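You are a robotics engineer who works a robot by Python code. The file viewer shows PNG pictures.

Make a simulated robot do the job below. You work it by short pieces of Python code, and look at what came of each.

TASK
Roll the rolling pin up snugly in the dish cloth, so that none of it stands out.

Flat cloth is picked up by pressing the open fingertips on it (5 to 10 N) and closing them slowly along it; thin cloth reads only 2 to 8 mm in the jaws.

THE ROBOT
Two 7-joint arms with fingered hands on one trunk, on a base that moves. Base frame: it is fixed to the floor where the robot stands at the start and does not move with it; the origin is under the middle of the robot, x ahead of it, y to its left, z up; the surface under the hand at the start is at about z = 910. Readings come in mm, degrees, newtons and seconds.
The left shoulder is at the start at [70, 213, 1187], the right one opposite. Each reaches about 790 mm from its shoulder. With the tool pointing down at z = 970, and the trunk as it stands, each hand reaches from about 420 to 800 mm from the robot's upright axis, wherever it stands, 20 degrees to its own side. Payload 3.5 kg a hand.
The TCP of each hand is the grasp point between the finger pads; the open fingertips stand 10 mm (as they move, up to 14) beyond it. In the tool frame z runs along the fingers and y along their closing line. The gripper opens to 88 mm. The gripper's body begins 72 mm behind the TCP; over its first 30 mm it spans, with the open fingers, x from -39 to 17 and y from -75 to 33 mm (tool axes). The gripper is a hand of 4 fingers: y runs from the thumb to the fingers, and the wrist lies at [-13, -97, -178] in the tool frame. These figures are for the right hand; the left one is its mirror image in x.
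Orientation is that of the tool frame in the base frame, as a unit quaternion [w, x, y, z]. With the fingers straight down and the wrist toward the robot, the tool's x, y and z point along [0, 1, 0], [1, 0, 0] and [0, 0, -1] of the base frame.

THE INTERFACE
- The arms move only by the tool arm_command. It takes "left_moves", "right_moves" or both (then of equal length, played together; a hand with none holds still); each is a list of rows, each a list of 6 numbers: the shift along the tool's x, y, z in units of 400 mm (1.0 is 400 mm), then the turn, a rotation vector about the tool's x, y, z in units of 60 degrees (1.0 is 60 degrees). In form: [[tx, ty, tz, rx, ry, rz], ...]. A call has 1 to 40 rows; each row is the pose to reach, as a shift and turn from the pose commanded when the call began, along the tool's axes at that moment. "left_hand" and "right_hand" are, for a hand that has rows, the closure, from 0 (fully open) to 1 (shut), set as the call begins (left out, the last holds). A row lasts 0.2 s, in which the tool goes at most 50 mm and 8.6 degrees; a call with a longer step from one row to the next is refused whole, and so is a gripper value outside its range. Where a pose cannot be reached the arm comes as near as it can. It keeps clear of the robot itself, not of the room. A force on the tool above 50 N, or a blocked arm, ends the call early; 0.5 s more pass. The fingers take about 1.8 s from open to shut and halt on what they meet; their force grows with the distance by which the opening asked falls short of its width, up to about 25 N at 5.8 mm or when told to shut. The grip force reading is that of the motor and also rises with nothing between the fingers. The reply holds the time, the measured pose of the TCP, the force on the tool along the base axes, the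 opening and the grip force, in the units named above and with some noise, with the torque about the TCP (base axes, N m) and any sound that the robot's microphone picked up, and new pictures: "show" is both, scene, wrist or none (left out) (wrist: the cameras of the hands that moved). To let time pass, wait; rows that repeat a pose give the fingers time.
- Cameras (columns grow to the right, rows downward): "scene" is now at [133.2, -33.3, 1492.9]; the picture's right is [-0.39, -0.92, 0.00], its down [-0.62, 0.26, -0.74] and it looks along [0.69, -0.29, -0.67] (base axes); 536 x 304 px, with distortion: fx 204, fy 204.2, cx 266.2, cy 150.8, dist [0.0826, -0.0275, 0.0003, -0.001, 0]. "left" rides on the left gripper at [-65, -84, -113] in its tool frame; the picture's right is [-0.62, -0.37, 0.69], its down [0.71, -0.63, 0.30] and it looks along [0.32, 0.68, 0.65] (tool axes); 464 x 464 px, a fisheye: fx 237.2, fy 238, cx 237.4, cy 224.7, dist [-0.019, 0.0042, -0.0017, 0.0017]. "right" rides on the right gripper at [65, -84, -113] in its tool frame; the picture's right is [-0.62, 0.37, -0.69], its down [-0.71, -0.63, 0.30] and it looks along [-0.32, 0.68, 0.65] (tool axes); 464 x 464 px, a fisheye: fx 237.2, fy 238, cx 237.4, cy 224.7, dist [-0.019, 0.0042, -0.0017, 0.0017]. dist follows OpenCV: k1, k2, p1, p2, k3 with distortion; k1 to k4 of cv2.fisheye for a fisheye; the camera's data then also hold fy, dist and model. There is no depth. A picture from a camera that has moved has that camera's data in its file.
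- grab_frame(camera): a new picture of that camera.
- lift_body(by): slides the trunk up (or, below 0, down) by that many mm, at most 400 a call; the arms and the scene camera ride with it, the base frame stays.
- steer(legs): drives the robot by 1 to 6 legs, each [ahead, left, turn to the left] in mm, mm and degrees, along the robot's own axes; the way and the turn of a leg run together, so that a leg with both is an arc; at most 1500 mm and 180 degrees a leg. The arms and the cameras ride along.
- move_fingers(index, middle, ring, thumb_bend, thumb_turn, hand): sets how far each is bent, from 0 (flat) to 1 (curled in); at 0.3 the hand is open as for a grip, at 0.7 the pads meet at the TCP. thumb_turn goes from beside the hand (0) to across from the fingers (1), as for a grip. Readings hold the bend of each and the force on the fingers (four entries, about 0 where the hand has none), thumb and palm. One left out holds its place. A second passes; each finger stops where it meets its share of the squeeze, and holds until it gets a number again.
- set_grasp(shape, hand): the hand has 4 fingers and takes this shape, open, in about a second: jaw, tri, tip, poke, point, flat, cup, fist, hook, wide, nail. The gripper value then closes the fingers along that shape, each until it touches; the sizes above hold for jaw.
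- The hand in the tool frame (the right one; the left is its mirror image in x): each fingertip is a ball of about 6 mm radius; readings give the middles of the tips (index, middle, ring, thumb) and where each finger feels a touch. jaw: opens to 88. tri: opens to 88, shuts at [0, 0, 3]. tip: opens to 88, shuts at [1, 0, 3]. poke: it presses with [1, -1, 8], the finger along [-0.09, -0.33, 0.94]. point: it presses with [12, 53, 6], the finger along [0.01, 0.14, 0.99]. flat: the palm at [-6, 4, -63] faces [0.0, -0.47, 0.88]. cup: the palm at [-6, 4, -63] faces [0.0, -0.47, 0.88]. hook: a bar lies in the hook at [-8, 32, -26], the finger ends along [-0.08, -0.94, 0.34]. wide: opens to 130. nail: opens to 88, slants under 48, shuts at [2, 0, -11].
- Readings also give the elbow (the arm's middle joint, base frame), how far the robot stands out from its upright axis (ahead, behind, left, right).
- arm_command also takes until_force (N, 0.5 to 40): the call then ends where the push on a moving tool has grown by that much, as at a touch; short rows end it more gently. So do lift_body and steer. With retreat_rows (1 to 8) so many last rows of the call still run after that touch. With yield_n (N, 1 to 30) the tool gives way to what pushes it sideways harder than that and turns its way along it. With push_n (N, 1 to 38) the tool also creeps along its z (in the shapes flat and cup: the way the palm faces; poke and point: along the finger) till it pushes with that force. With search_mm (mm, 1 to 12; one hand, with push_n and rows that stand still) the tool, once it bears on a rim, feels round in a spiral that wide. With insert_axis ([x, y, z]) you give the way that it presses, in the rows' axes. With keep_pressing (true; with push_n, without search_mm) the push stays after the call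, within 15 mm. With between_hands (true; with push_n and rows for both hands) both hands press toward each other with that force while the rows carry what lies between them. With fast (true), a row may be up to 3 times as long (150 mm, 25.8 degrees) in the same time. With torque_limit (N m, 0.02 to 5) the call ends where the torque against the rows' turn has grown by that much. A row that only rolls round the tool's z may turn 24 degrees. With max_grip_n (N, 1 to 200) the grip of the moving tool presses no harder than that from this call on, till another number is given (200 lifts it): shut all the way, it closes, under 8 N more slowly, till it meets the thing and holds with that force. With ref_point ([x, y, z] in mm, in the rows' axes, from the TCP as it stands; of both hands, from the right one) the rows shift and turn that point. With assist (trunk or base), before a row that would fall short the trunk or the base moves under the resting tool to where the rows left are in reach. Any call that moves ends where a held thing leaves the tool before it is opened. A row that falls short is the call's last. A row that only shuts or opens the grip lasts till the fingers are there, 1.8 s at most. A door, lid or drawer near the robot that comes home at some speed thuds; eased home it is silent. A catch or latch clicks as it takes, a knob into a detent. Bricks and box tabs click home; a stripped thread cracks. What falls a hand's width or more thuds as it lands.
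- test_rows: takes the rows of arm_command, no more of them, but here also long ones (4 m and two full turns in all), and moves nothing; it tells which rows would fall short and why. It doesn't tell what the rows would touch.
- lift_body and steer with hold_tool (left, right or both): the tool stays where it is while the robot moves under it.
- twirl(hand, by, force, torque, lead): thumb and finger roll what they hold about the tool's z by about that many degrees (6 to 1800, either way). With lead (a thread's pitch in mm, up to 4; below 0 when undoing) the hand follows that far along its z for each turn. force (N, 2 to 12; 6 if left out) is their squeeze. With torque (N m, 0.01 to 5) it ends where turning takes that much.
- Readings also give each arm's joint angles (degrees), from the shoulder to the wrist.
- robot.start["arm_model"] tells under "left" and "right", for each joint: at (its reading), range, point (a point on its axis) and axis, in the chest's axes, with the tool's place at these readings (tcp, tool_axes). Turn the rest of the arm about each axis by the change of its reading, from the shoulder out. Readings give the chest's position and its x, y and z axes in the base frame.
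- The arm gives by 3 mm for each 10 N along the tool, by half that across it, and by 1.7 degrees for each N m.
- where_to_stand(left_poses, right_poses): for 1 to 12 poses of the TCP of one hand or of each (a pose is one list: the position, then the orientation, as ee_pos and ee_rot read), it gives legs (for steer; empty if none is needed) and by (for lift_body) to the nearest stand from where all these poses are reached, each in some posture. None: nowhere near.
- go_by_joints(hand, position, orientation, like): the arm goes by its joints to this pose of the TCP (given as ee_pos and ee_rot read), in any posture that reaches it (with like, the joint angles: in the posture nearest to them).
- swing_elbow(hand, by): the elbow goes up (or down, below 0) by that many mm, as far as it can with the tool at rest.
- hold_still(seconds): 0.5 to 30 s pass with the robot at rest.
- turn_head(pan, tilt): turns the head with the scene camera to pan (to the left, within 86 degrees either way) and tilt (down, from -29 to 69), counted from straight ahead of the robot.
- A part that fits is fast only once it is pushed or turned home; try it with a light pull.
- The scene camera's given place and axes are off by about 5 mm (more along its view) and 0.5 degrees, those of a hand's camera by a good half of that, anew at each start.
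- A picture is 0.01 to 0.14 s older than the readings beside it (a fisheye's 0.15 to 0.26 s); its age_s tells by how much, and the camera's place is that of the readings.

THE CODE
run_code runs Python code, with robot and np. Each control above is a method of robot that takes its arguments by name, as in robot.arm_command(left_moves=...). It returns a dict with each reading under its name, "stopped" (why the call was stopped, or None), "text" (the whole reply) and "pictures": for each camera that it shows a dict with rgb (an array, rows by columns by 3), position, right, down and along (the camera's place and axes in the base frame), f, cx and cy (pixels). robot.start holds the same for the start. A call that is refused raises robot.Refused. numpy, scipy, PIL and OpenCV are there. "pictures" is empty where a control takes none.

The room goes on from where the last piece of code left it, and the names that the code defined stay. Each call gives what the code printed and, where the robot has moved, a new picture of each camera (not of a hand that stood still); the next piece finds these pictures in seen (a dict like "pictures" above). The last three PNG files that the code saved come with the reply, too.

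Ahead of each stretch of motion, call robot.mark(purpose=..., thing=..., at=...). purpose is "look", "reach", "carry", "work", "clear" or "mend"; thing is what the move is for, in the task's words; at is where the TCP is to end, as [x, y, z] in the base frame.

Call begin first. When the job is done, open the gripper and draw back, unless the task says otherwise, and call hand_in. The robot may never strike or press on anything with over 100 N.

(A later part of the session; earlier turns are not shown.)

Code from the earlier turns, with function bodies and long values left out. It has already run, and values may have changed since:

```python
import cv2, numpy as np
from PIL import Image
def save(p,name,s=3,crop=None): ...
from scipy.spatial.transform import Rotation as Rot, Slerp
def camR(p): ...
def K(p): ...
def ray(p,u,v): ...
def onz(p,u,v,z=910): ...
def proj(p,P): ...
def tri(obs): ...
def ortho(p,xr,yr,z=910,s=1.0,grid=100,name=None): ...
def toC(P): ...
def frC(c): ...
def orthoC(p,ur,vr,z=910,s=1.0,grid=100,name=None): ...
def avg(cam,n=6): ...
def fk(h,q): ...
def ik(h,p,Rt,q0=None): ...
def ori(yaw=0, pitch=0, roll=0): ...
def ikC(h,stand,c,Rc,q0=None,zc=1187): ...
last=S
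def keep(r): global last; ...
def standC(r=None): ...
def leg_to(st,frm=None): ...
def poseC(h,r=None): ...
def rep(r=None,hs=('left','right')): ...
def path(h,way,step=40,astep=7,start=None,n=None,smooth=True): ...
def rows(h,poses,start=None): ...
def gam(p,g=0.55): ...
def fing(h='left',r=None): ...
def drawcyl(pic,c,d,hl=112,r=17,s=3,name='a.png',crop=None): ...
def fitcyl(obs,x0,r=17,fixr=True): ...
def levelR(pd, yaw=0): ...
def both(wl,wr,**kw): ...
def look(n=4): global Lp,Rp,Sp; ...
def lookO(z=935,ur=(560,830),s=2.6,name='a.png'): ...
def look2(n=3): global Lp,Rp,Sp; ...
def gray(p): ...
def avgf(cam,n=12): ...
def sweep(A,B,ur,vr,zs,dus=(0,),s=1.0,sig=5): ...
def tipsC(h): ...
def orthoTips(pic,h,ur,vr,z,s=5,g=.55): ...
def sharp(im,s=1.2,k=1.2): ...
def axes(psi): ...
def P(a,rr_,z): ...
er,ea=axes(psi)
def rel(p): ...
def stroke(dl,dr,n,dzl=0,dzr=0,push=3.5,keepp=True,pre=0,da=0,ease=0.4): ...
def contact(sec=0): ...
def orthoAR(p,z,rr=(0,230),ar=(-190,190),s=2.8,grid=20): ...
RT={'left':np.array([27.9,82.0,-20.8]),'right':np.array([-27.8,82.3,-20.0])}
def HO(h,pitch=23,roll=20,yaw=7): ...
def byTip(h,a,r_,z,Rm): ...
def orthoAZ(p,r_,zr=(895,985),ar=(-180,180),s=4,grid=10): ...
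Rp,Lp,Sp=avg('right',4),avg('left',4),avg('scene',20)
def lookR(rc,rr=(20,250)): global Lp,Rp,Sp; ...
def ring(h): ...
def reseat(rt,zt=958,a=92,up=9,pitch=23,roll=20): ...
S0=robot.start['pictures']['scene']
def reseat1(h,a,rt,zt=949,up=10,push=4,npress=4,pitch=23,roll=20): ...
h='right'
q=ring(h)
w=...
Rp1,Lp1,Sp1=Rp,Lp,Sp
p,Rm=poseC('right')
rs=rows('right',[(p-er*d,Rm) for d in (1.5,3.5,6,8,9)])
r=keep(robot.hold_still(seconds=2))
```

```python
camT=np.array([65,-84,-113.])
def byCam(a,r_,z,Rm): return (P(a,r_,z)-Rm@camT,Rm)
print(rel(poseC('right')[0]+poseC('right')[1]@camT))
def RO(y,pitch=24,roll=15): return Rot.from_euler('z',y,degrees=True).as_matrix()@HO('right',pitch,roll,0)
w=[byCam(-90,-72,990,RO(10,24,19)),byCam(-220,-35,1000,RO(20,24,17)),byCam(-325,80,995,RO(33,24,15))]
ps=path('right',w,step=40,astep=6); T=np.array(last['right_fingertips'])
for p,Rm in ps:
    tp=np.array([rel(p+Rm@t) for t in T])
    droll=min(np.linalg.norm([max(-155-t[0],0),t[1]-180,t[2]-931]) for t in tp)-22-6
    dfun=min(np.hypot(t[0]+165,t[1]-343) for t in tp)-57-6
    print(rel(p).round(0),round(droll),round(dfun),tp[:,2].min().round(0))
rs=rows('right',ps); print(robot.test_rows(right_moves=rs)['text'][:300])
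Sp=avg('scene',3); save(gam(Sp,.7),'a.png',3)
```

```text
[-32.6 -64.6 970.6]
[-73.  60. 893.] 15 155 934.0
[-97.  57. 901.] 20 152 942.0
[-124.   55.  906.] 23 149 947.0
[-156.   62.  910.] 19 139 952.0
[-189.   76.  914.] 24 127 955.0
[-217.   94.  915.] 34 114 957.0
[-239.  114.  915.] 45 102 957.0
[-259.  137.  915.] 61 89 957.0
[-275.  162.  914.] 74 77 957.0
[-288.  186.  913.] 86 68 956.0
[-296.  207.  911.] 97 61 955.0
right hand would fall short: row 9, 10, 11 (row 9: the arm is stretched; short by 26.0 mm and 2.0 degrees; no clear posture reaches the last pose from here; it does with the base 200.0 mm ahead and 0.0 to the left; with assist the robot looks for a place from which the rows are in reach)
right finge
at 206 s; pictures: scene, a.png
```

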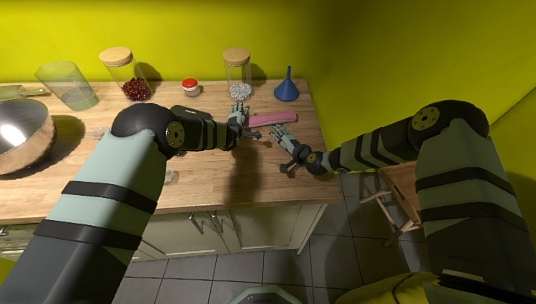

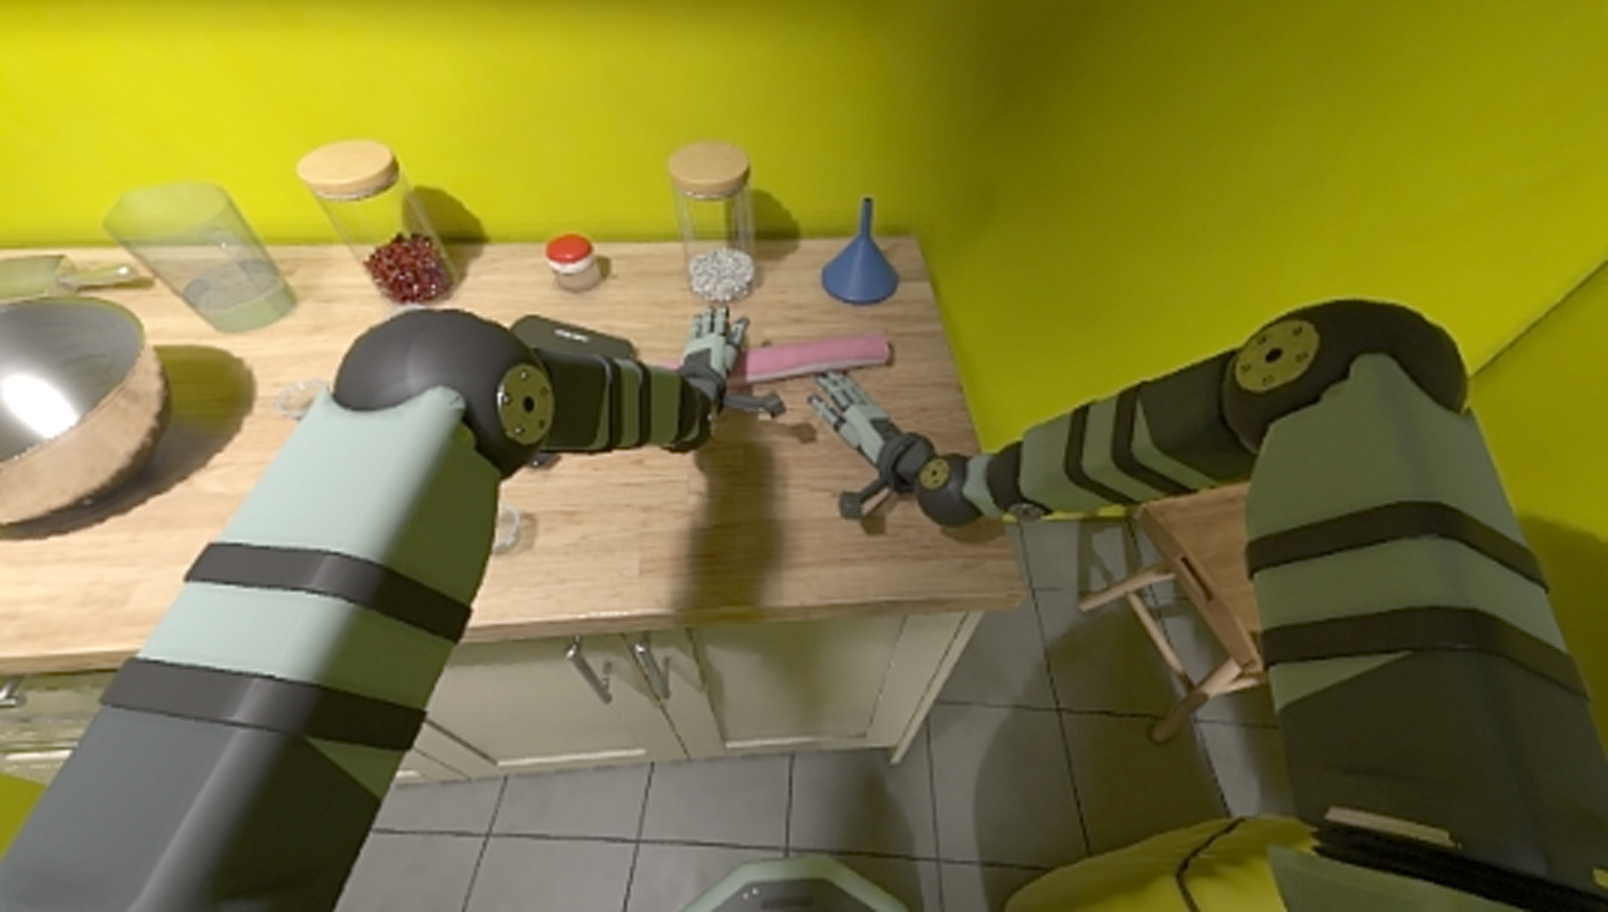

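```python
res=[]
for a,r_,z,y,pt,ro in [(-300,20,990,20,24,15),(-330,10,990,20,24,15),(-300,40,990,10,24,15),(-300,50,1000,10,15,15),(-330,40,1000,10,15,10),(-300,70,1010,10,5,0),(-330,60,1020,10,5,0),(-280,60,990,5,24,15),(-280,80,1000,5,15,10)]:
    Rm=RO(y,pt,ro); w=[byCam(-90,-72,990,RO(8,24,19)),byCam(-210,-45,z+10,RO((y+8)/2,(24+pt)/2,(19+ro)/2)),byCam(a,r_,z,Rm)]
    rs=rows('right',path('right',w,step=40,astep=6)); t=robot.test_rows(right_moves=rs)['text'].split('\n')[0][:110]
    d=P(-152,180,931)-P(a,r_,z); d/=np.linalg.norm(d)
    print((a,r_,z,y,pt,ro),'offaxis',round(np.degrees(np.arccos(d@ea))),'view',round(np.degrees(np.arccos(d@(Rm@np.array([-0.32,0.68,0.65]))))),'ring',rel(w[-1][0]+Rm@RT['right']).round(0),t)
```

```text
(-300, 20, 990, 20, 24, 15) offaxis 49 view 36 ring [-315.  227.  949.] right hand would fall short: row 10 (row 10: the arm is stretched; short by 8.0 mm and 0.0 degrees; the last p
(-330, 10, 990, 20, 24, 15) offaxis 45 view 40 ring [-345.  217.  949.] right hand would fall short: row 11 (row 11: the arm is stretched; short by 17.0 mm and 1.0 degrees; the last 
(-300, 40, 990, 10, 24, 15) offaxis 46 view 49 ring [-351.  242.  949.] right hand would fall short: row 11 (row 11: the arm is stretched; short by 11.0 mm and 0.0 degrees; the last 
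(-300, 50, 1000, 10, 15, 15) offaxis 45 view 48 ring [-344.  245.  931.] right hand would fall short: row 11 (row 11: the arm is stretched; short by 22.0 mm and 1.0 degrees; no clear 
(-330, 40, 1000, 10, 15, 10) offaxis 41 view 54 ring [-380.  236.  938.] right hand would fall short: row 11, 12 (row 11: the arm is stretched; short by 5.0 mm and 0.0 degrees; no cle
(-300, 70, 1010, 10, 5, 0) offaxis 42 view 59 ring [-361.  257.  932.] right hand would fall short: row 11, 12 (row 11: the arm is stretched; short by 9.0 mm and 1.0 degrees; no cle
(-330, 60, 1020, 10, 5, 0) offaxis 40 view 61 ring [-391.  247.  942.] right hand would fall short: row 12, 13 (row 12: the arm is stretched; short by 16.0 mm and 1.0 degrees; no cl
(-280, 60, 990, 5, 24, 15) offaxis 46 view 53 ring [-348.  256.  949.] right hand would fall short: row 11 (row 11: the arm is stretched; short by 11.0 mm and 0.0 degrees; the last 
(-280, 80, 1000, 5, 15, 10) offaxis 44 view 56 ring [-347.  271.  938.] right hand would fall short: row 11, 12 (row 11: the arm is stretched; short by 6.0 mm and 0.0 degrees; no cle
at 206 s; pictures: scene
```

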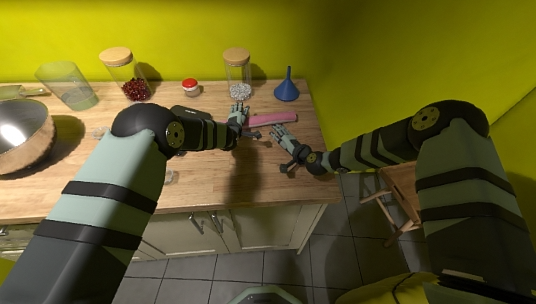

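```python
Rm=RO(16,24,15); w=[byCam(-90,-74,988,RO(9,23.5,19)),byCam(-210,-48,995,RO(13,24,17)),byCam(-305,8,985,Rm)]
ps=path('right',w,step=42,astep=6); rs=rows('right',ps)
t=robot.test_rows(right_moves=rs)['text'].split('\n')[0]; print(t)
T=np.array(last['right_fingertips'])
print([round(min(np.linalg.norm([max(-155-q[0],0),q[1]-180,q[2]-931]) for q in [rel(p+R_@t_) for t_ in T])-28) for p,R_ in ps])
if 'every row' in t:
    robot.mark(purpose='look',thing='rolling pin in the dish cloth',at=frC(w[-1][0]).tolist())
    r=keep(robot.arm_command(right_moves=rs)); rep()
    Rp=avg('right',12); Sp=avg('scene',10)
    save(gam(Rp,.55),'a.png',2)
    q=dict(Rp)
    for k in ('position','right','down','along'): q[k]=toC(Rp[k])
    uv=proj(q,P(-152,180,931)[None])[0]; print(uv)
    x,y=int(uv[0]),int(uv[1]); save(gam(Rp,.5),'b.png',10,(max(x-50,0),max(y-45,0),x+50,y+45))
    Image.fromarray(orthoAR(gam(Sp,.7),912,rr=(80,310))).save('c.png')
```

```text
every row is in reach
[16, 21, 25, 23, 33, 47, 66, 86, 100, 112]
t 208.9 stopped None stand [  71.  -487.9   -0.5] chest z 1185.2
left pos [ 783.3 -448.5  910.1] ypr [ 11.2  23.7 -22. ] F [0.5 0.5 0.2] T [0.01, 0.01, 0.01] open 0.0 grip 0.1 ff [0.0, 0.1, 0.0, 0.0, 0.0, 0.1] elbow [ 431.6 -330.8 1240. ]
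right pos [ 794.  -808.3  900.7] ypr [18.8 23.2 16.5] F [0.8 0.4 1. ] T [-0.01, 0.03, 0.02] open 80.8 grip 0.3 ff [0.0, 0.0, 0.1, 0.1, 0.0, 0.0] elbow [ 398.7 -815.3 1095.1]
[127.  101.5]
at 209 s; pictures: scene, right, a.png, b.png, c.png
```

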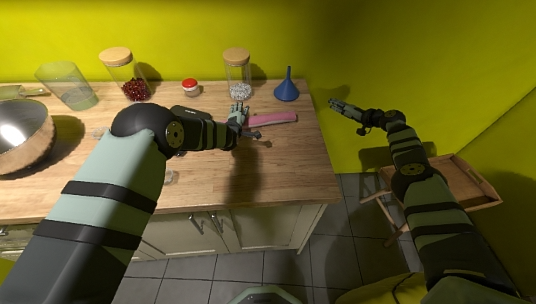

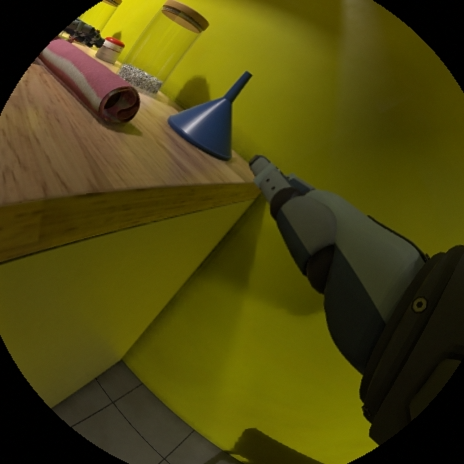

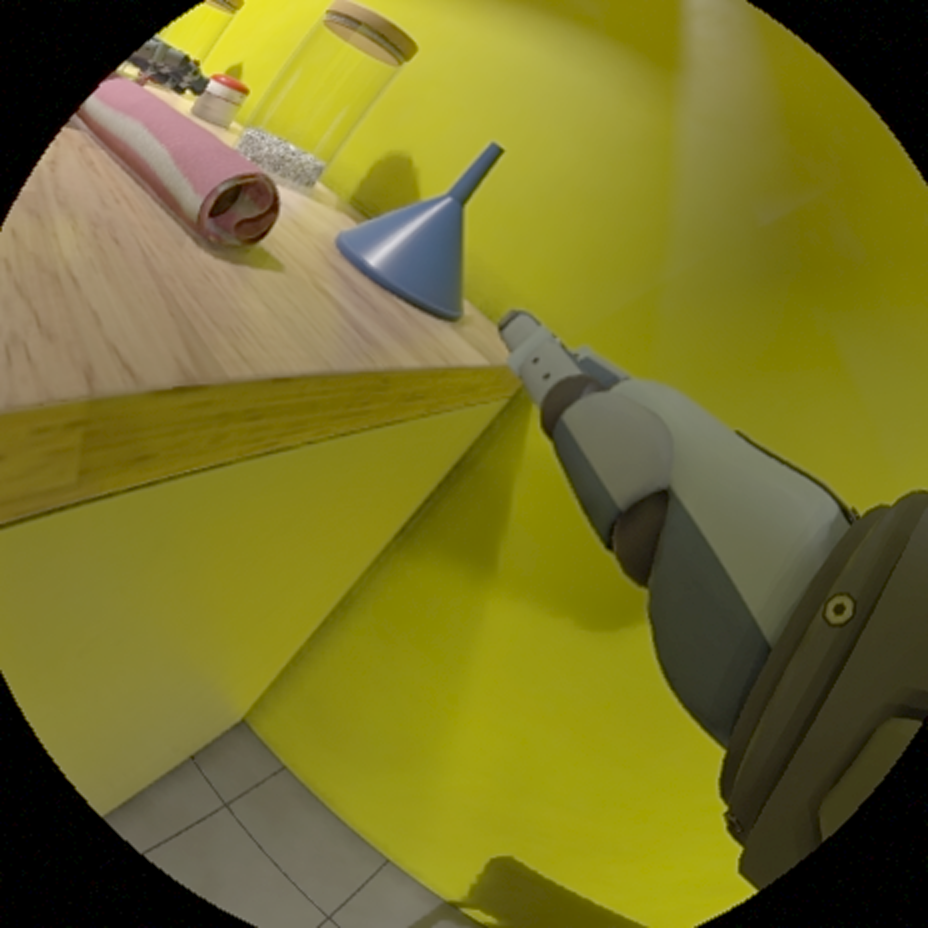

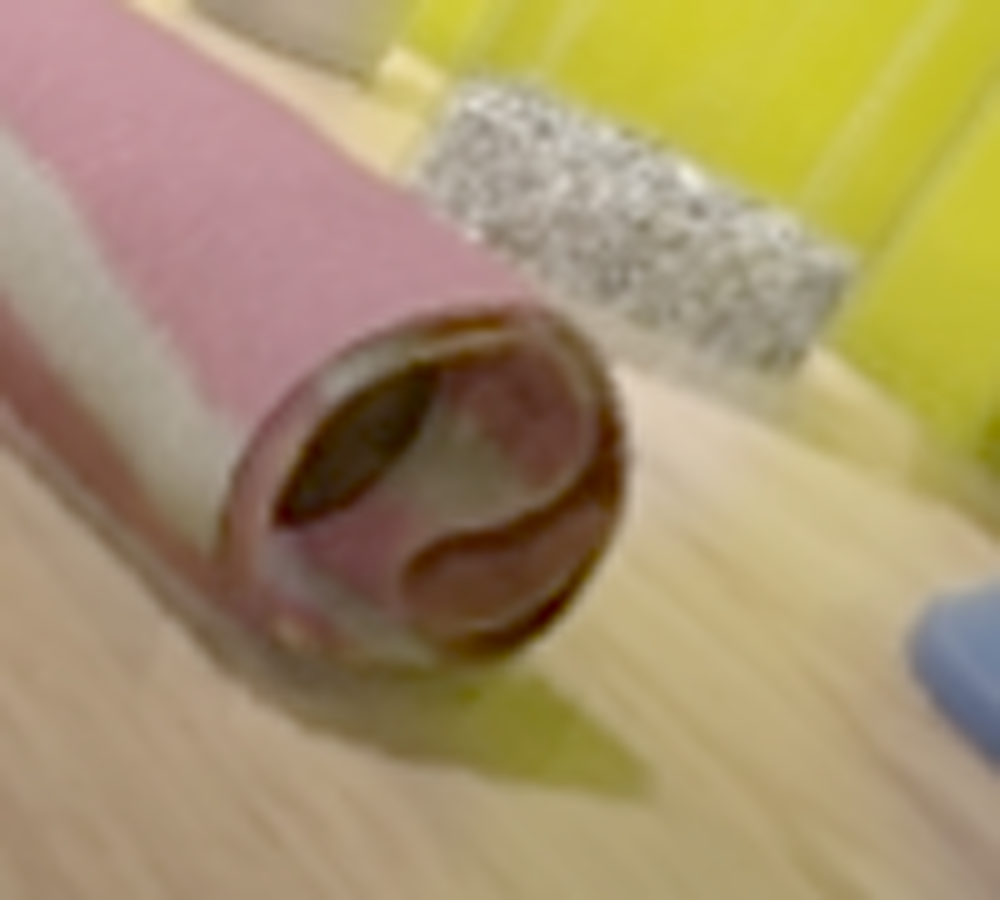

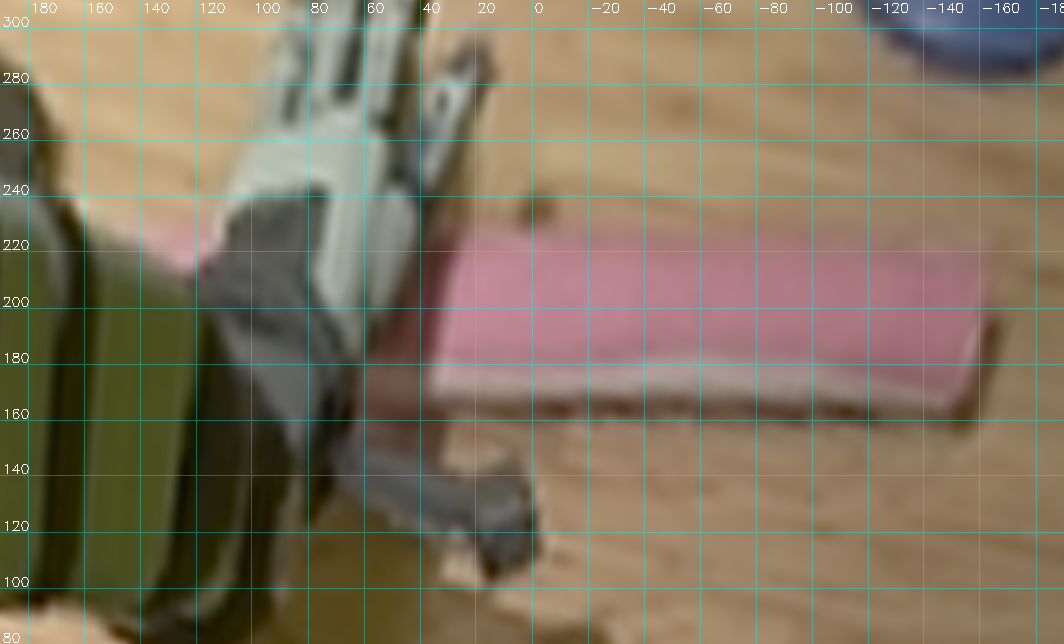

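```python
pl,Rl=poseC('left'); pr,Rr=poseC('right')
wl=[(pl+[-8,0,40],Rl),(pl+[-90,20,85],Rl),(np.array([590.,-330.,1020.]),ori(5,20,-10))]
wr=[(pr+[-25,0,20],Rr),(pr+[-90,10,65],Rr),(np.array([620.,-770.,1010.]),ori(10,20,10))]
rl,rr=both(wl,wr,step=36,astep=6)
t=robot.test_rows(left_moves=rl,right_moves=rr)['text'].split('\n')[0]; print(len(rl),t)
if 'every row' in t:
    robot.mark(purpose='clear',thing='rolling pin in the dish cloth',at=frC(wl[-1][0]).tolist())
    r=keep(robot.arm_command(left_moves=rl,right_moves=rr,left_hand=0,right_hand=0)); rep()
    r=keep(robot.hold_still(seconds=3))
    Rp,Lp,Sp=avg('right',4),avg('left',6),avg('scene',14)
    Image.fromarray(orthoAR(gam(Sp,.7),912,rr=(80,310))).save('a.png')
    save(gam(Lp,.6),'b.png',2); save(gam(Sp,.7),'c.png',3)
```

```text
11 every row is in reach
t 212.5 stopped None stand [  71.  -487.9   -0.4] chest z 1185.8
left pos [ 590.3 -330.1 1020.4] ypr [  5.1  19.9 -10.2] F [-0.2 -0.1  0. ] T [0.01, 0.0, -0.01] open 0.0 grip 0.0 ff [0.1, 0.0, 0.0, 0.0, 0.1, 0.1] elbow [ 326.9 -256.7 1420.4]
right pos [ 616.8 -767.3 1012.4] ypr [10.1 20.4  9.9] F [-0.4 -0.3  0.2] T [-0.04, 0.01, 0.0] open 80.8 grip 0.1 ff [0.1, 0.1, 0.0, 0.0, 0.0, 0.0] elbow [ 241.1 -965.8 1266.1]
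at 216 s; pictures: scene, right, left, a.png, b.png, c.png
```

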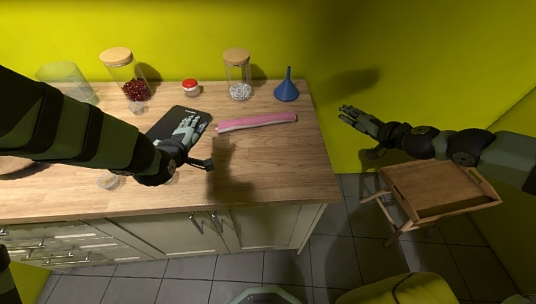

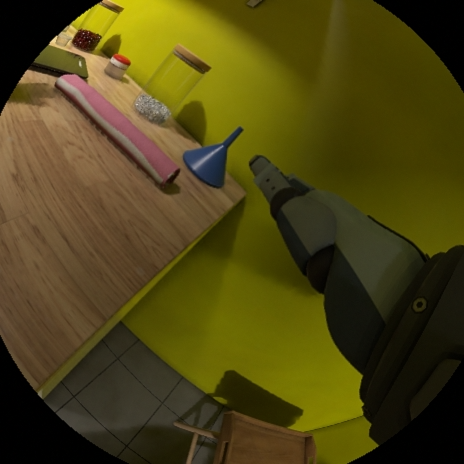

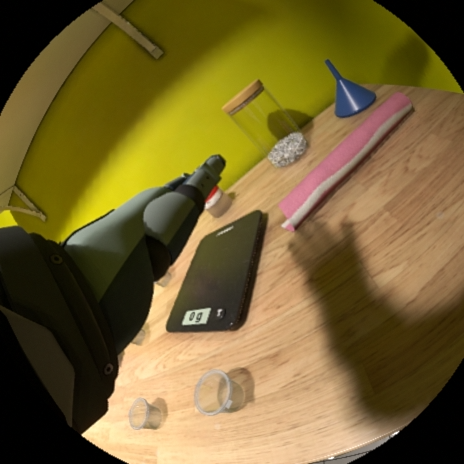

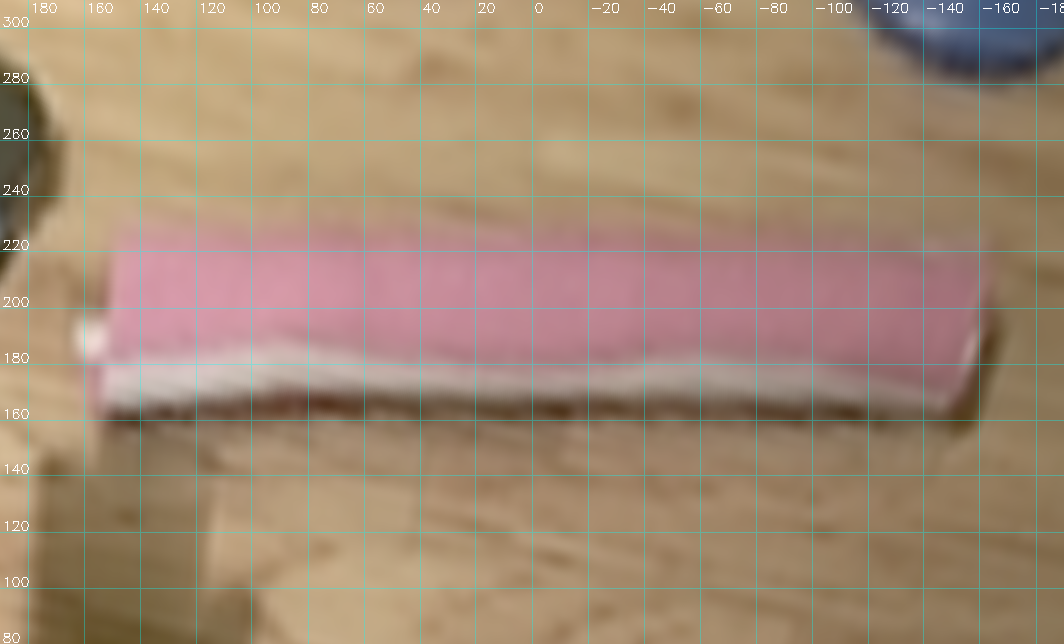

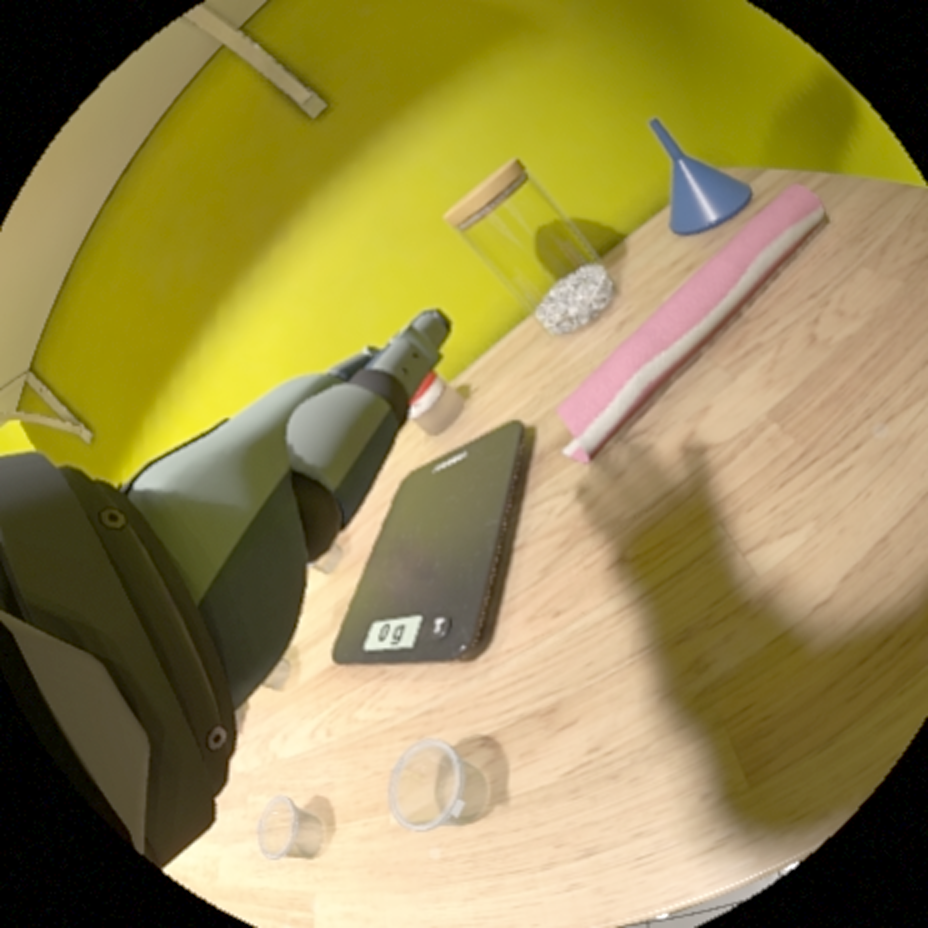

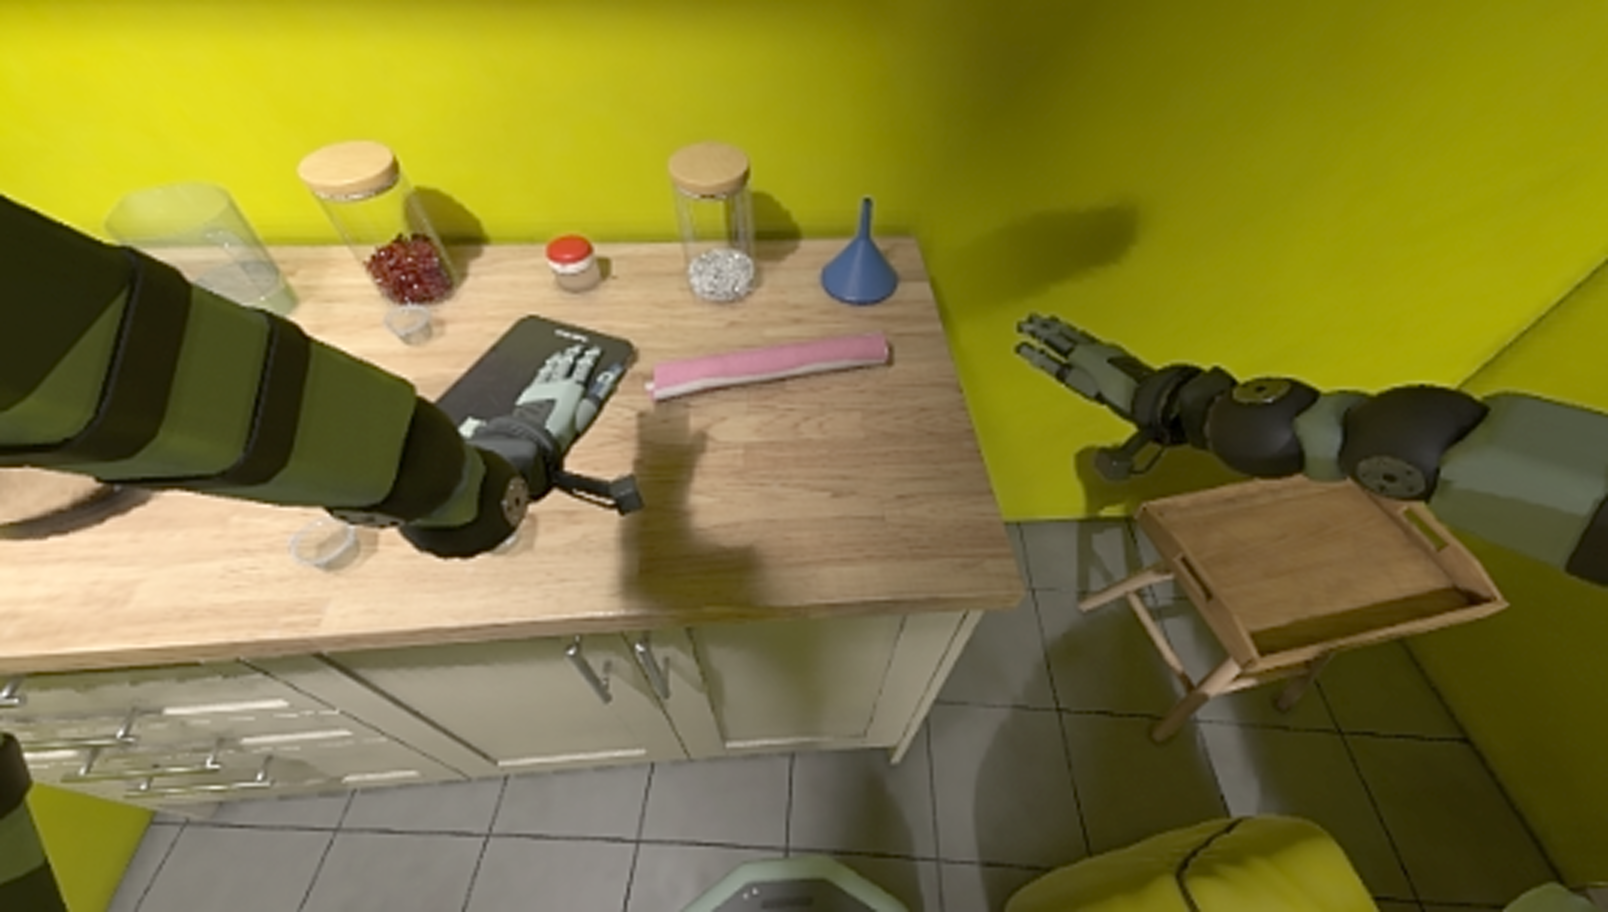

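```python
a=orthoC(gam(S0,.7),(450,1080),(-760,120),z=912,s=1.3,grid=100); b=orthoC(gam(Sp,.7),(450,1080),(-760,120),z=912,s=1.3,grid=100)
Image.fromarray(np.vstack([a,b])).save('a.png')
print([l for l in last['text'].split('\n') if 'stops so far' in l or 'opening' in l or 'shape' in l])
```

```text
['left_opening: 0.0', 'left_shape: flat', 'right_opening: 80.8', 'right_shape: flat', 'stops so far: 1, the hardest at 60 N']
at 216 s; pictures: a.png
```

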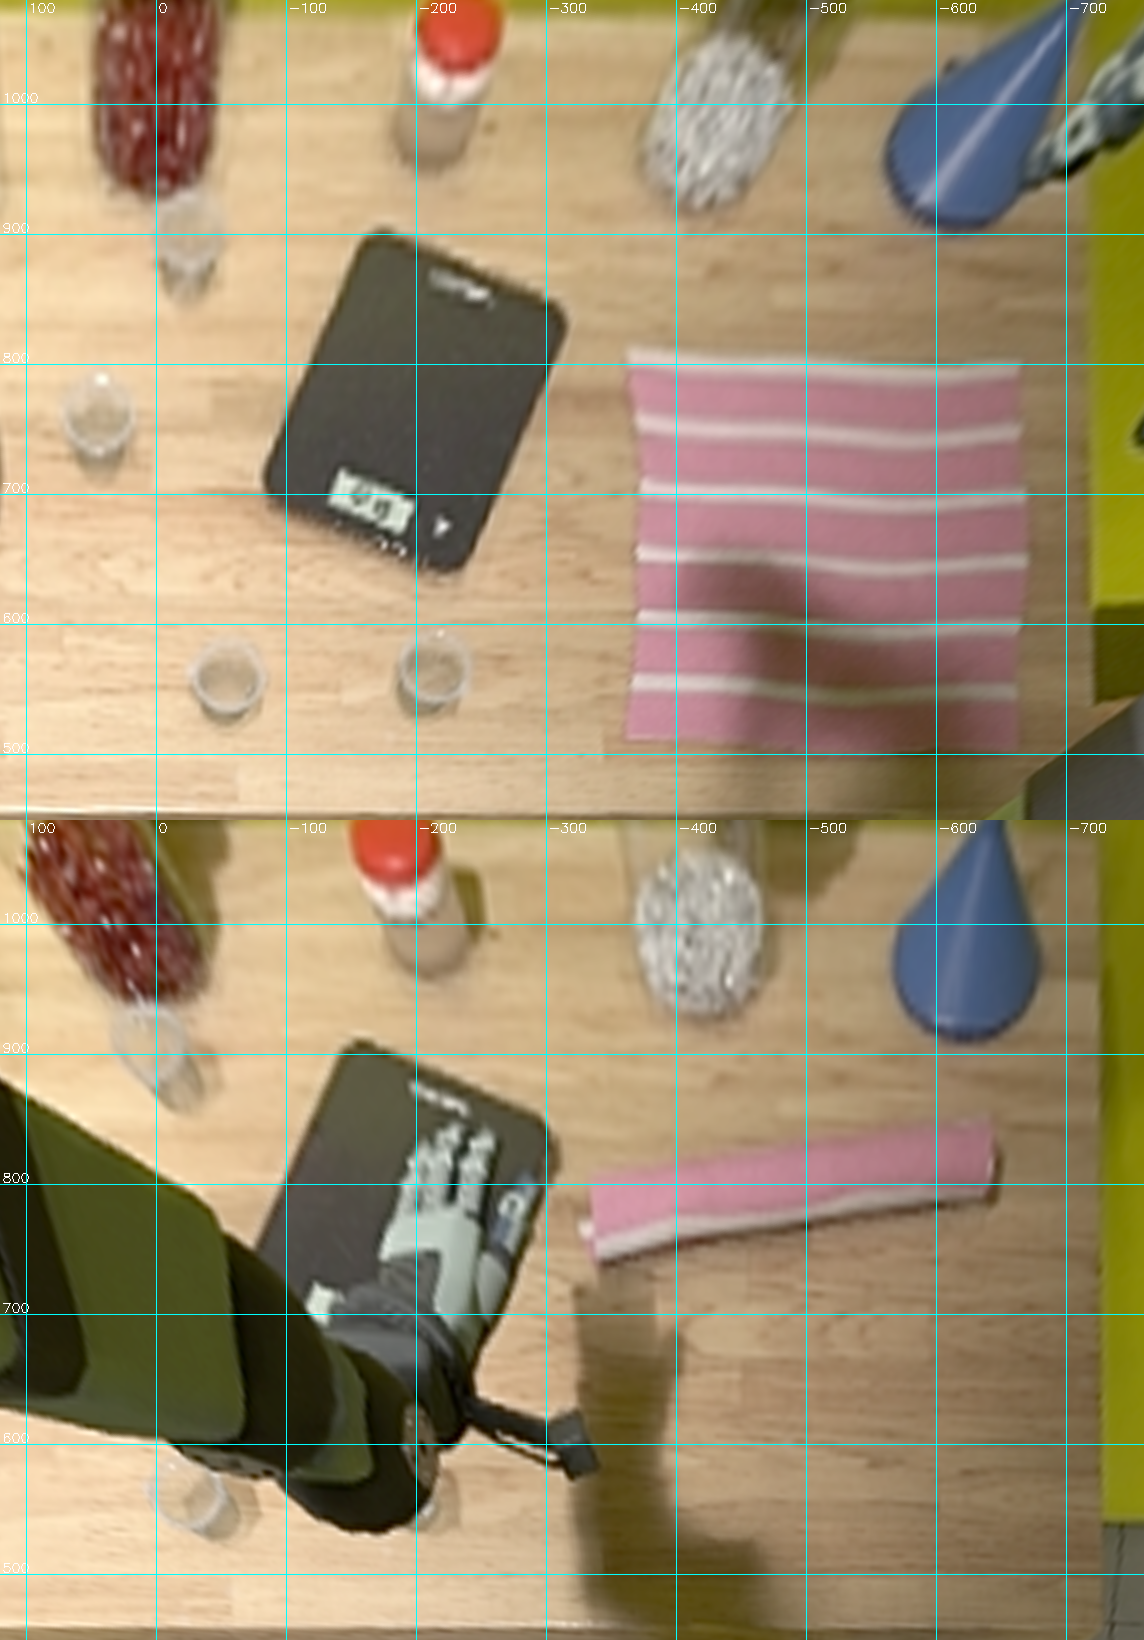

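```python
robot.mark(purpose='clear',thing='rolling pin in the dish cloth',at=last['left_ee_pos'])
r=keep(robot.set_grasp(shape='jaw',hand='left')); rep()
Sp=avg('scene',10); Image.fromarray(orthoAR(gam(Sp,.7),912,rr=(80,310))).save('a.png')
```

```text
t 216.4 stopped None stand [  71.  -487.9   -0.4] chest z 1185.8
left pos [ 590.5 -330.2 1020.3] ypr [  5.2  19.8 -10.1] F [-0.2  0.8  0. ] T [-0.03, -0.01, -0.01] open 83.8 grip 0.1 ff [0.1, 0.0, 0.0, 0.1, 0.1, 0.0] elbow [ 326.9 -256.7 1420.4]
right pos [ 617.  -767.5 1012.2] ypr [10.1 20.4  9.9] F [ 0.1 -0.1 -0.3] T [-0.02, 0.02, 0.0] open 80.8 grip 0.2 ff [0.0, 0.0, 0.0, 0.0, 0.1, 0.0] elbow [ 241.1 -965.8 1266.1]
at 216 s; pictures: scene, left, a.png
```

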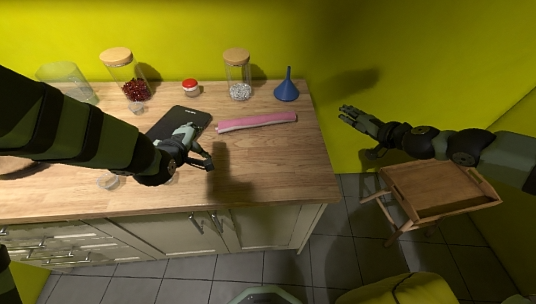

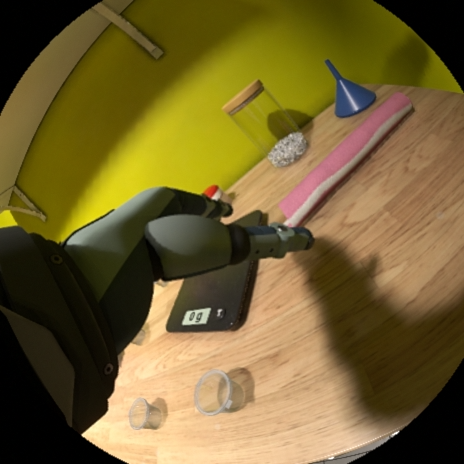

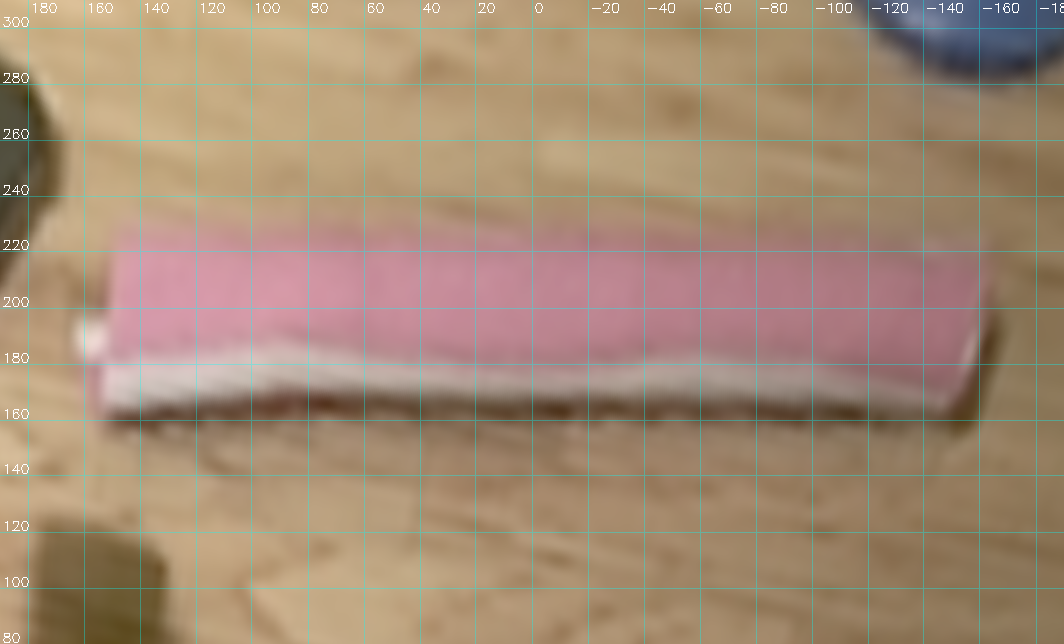

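Request:
hand_in()

```text
Handed in.
```

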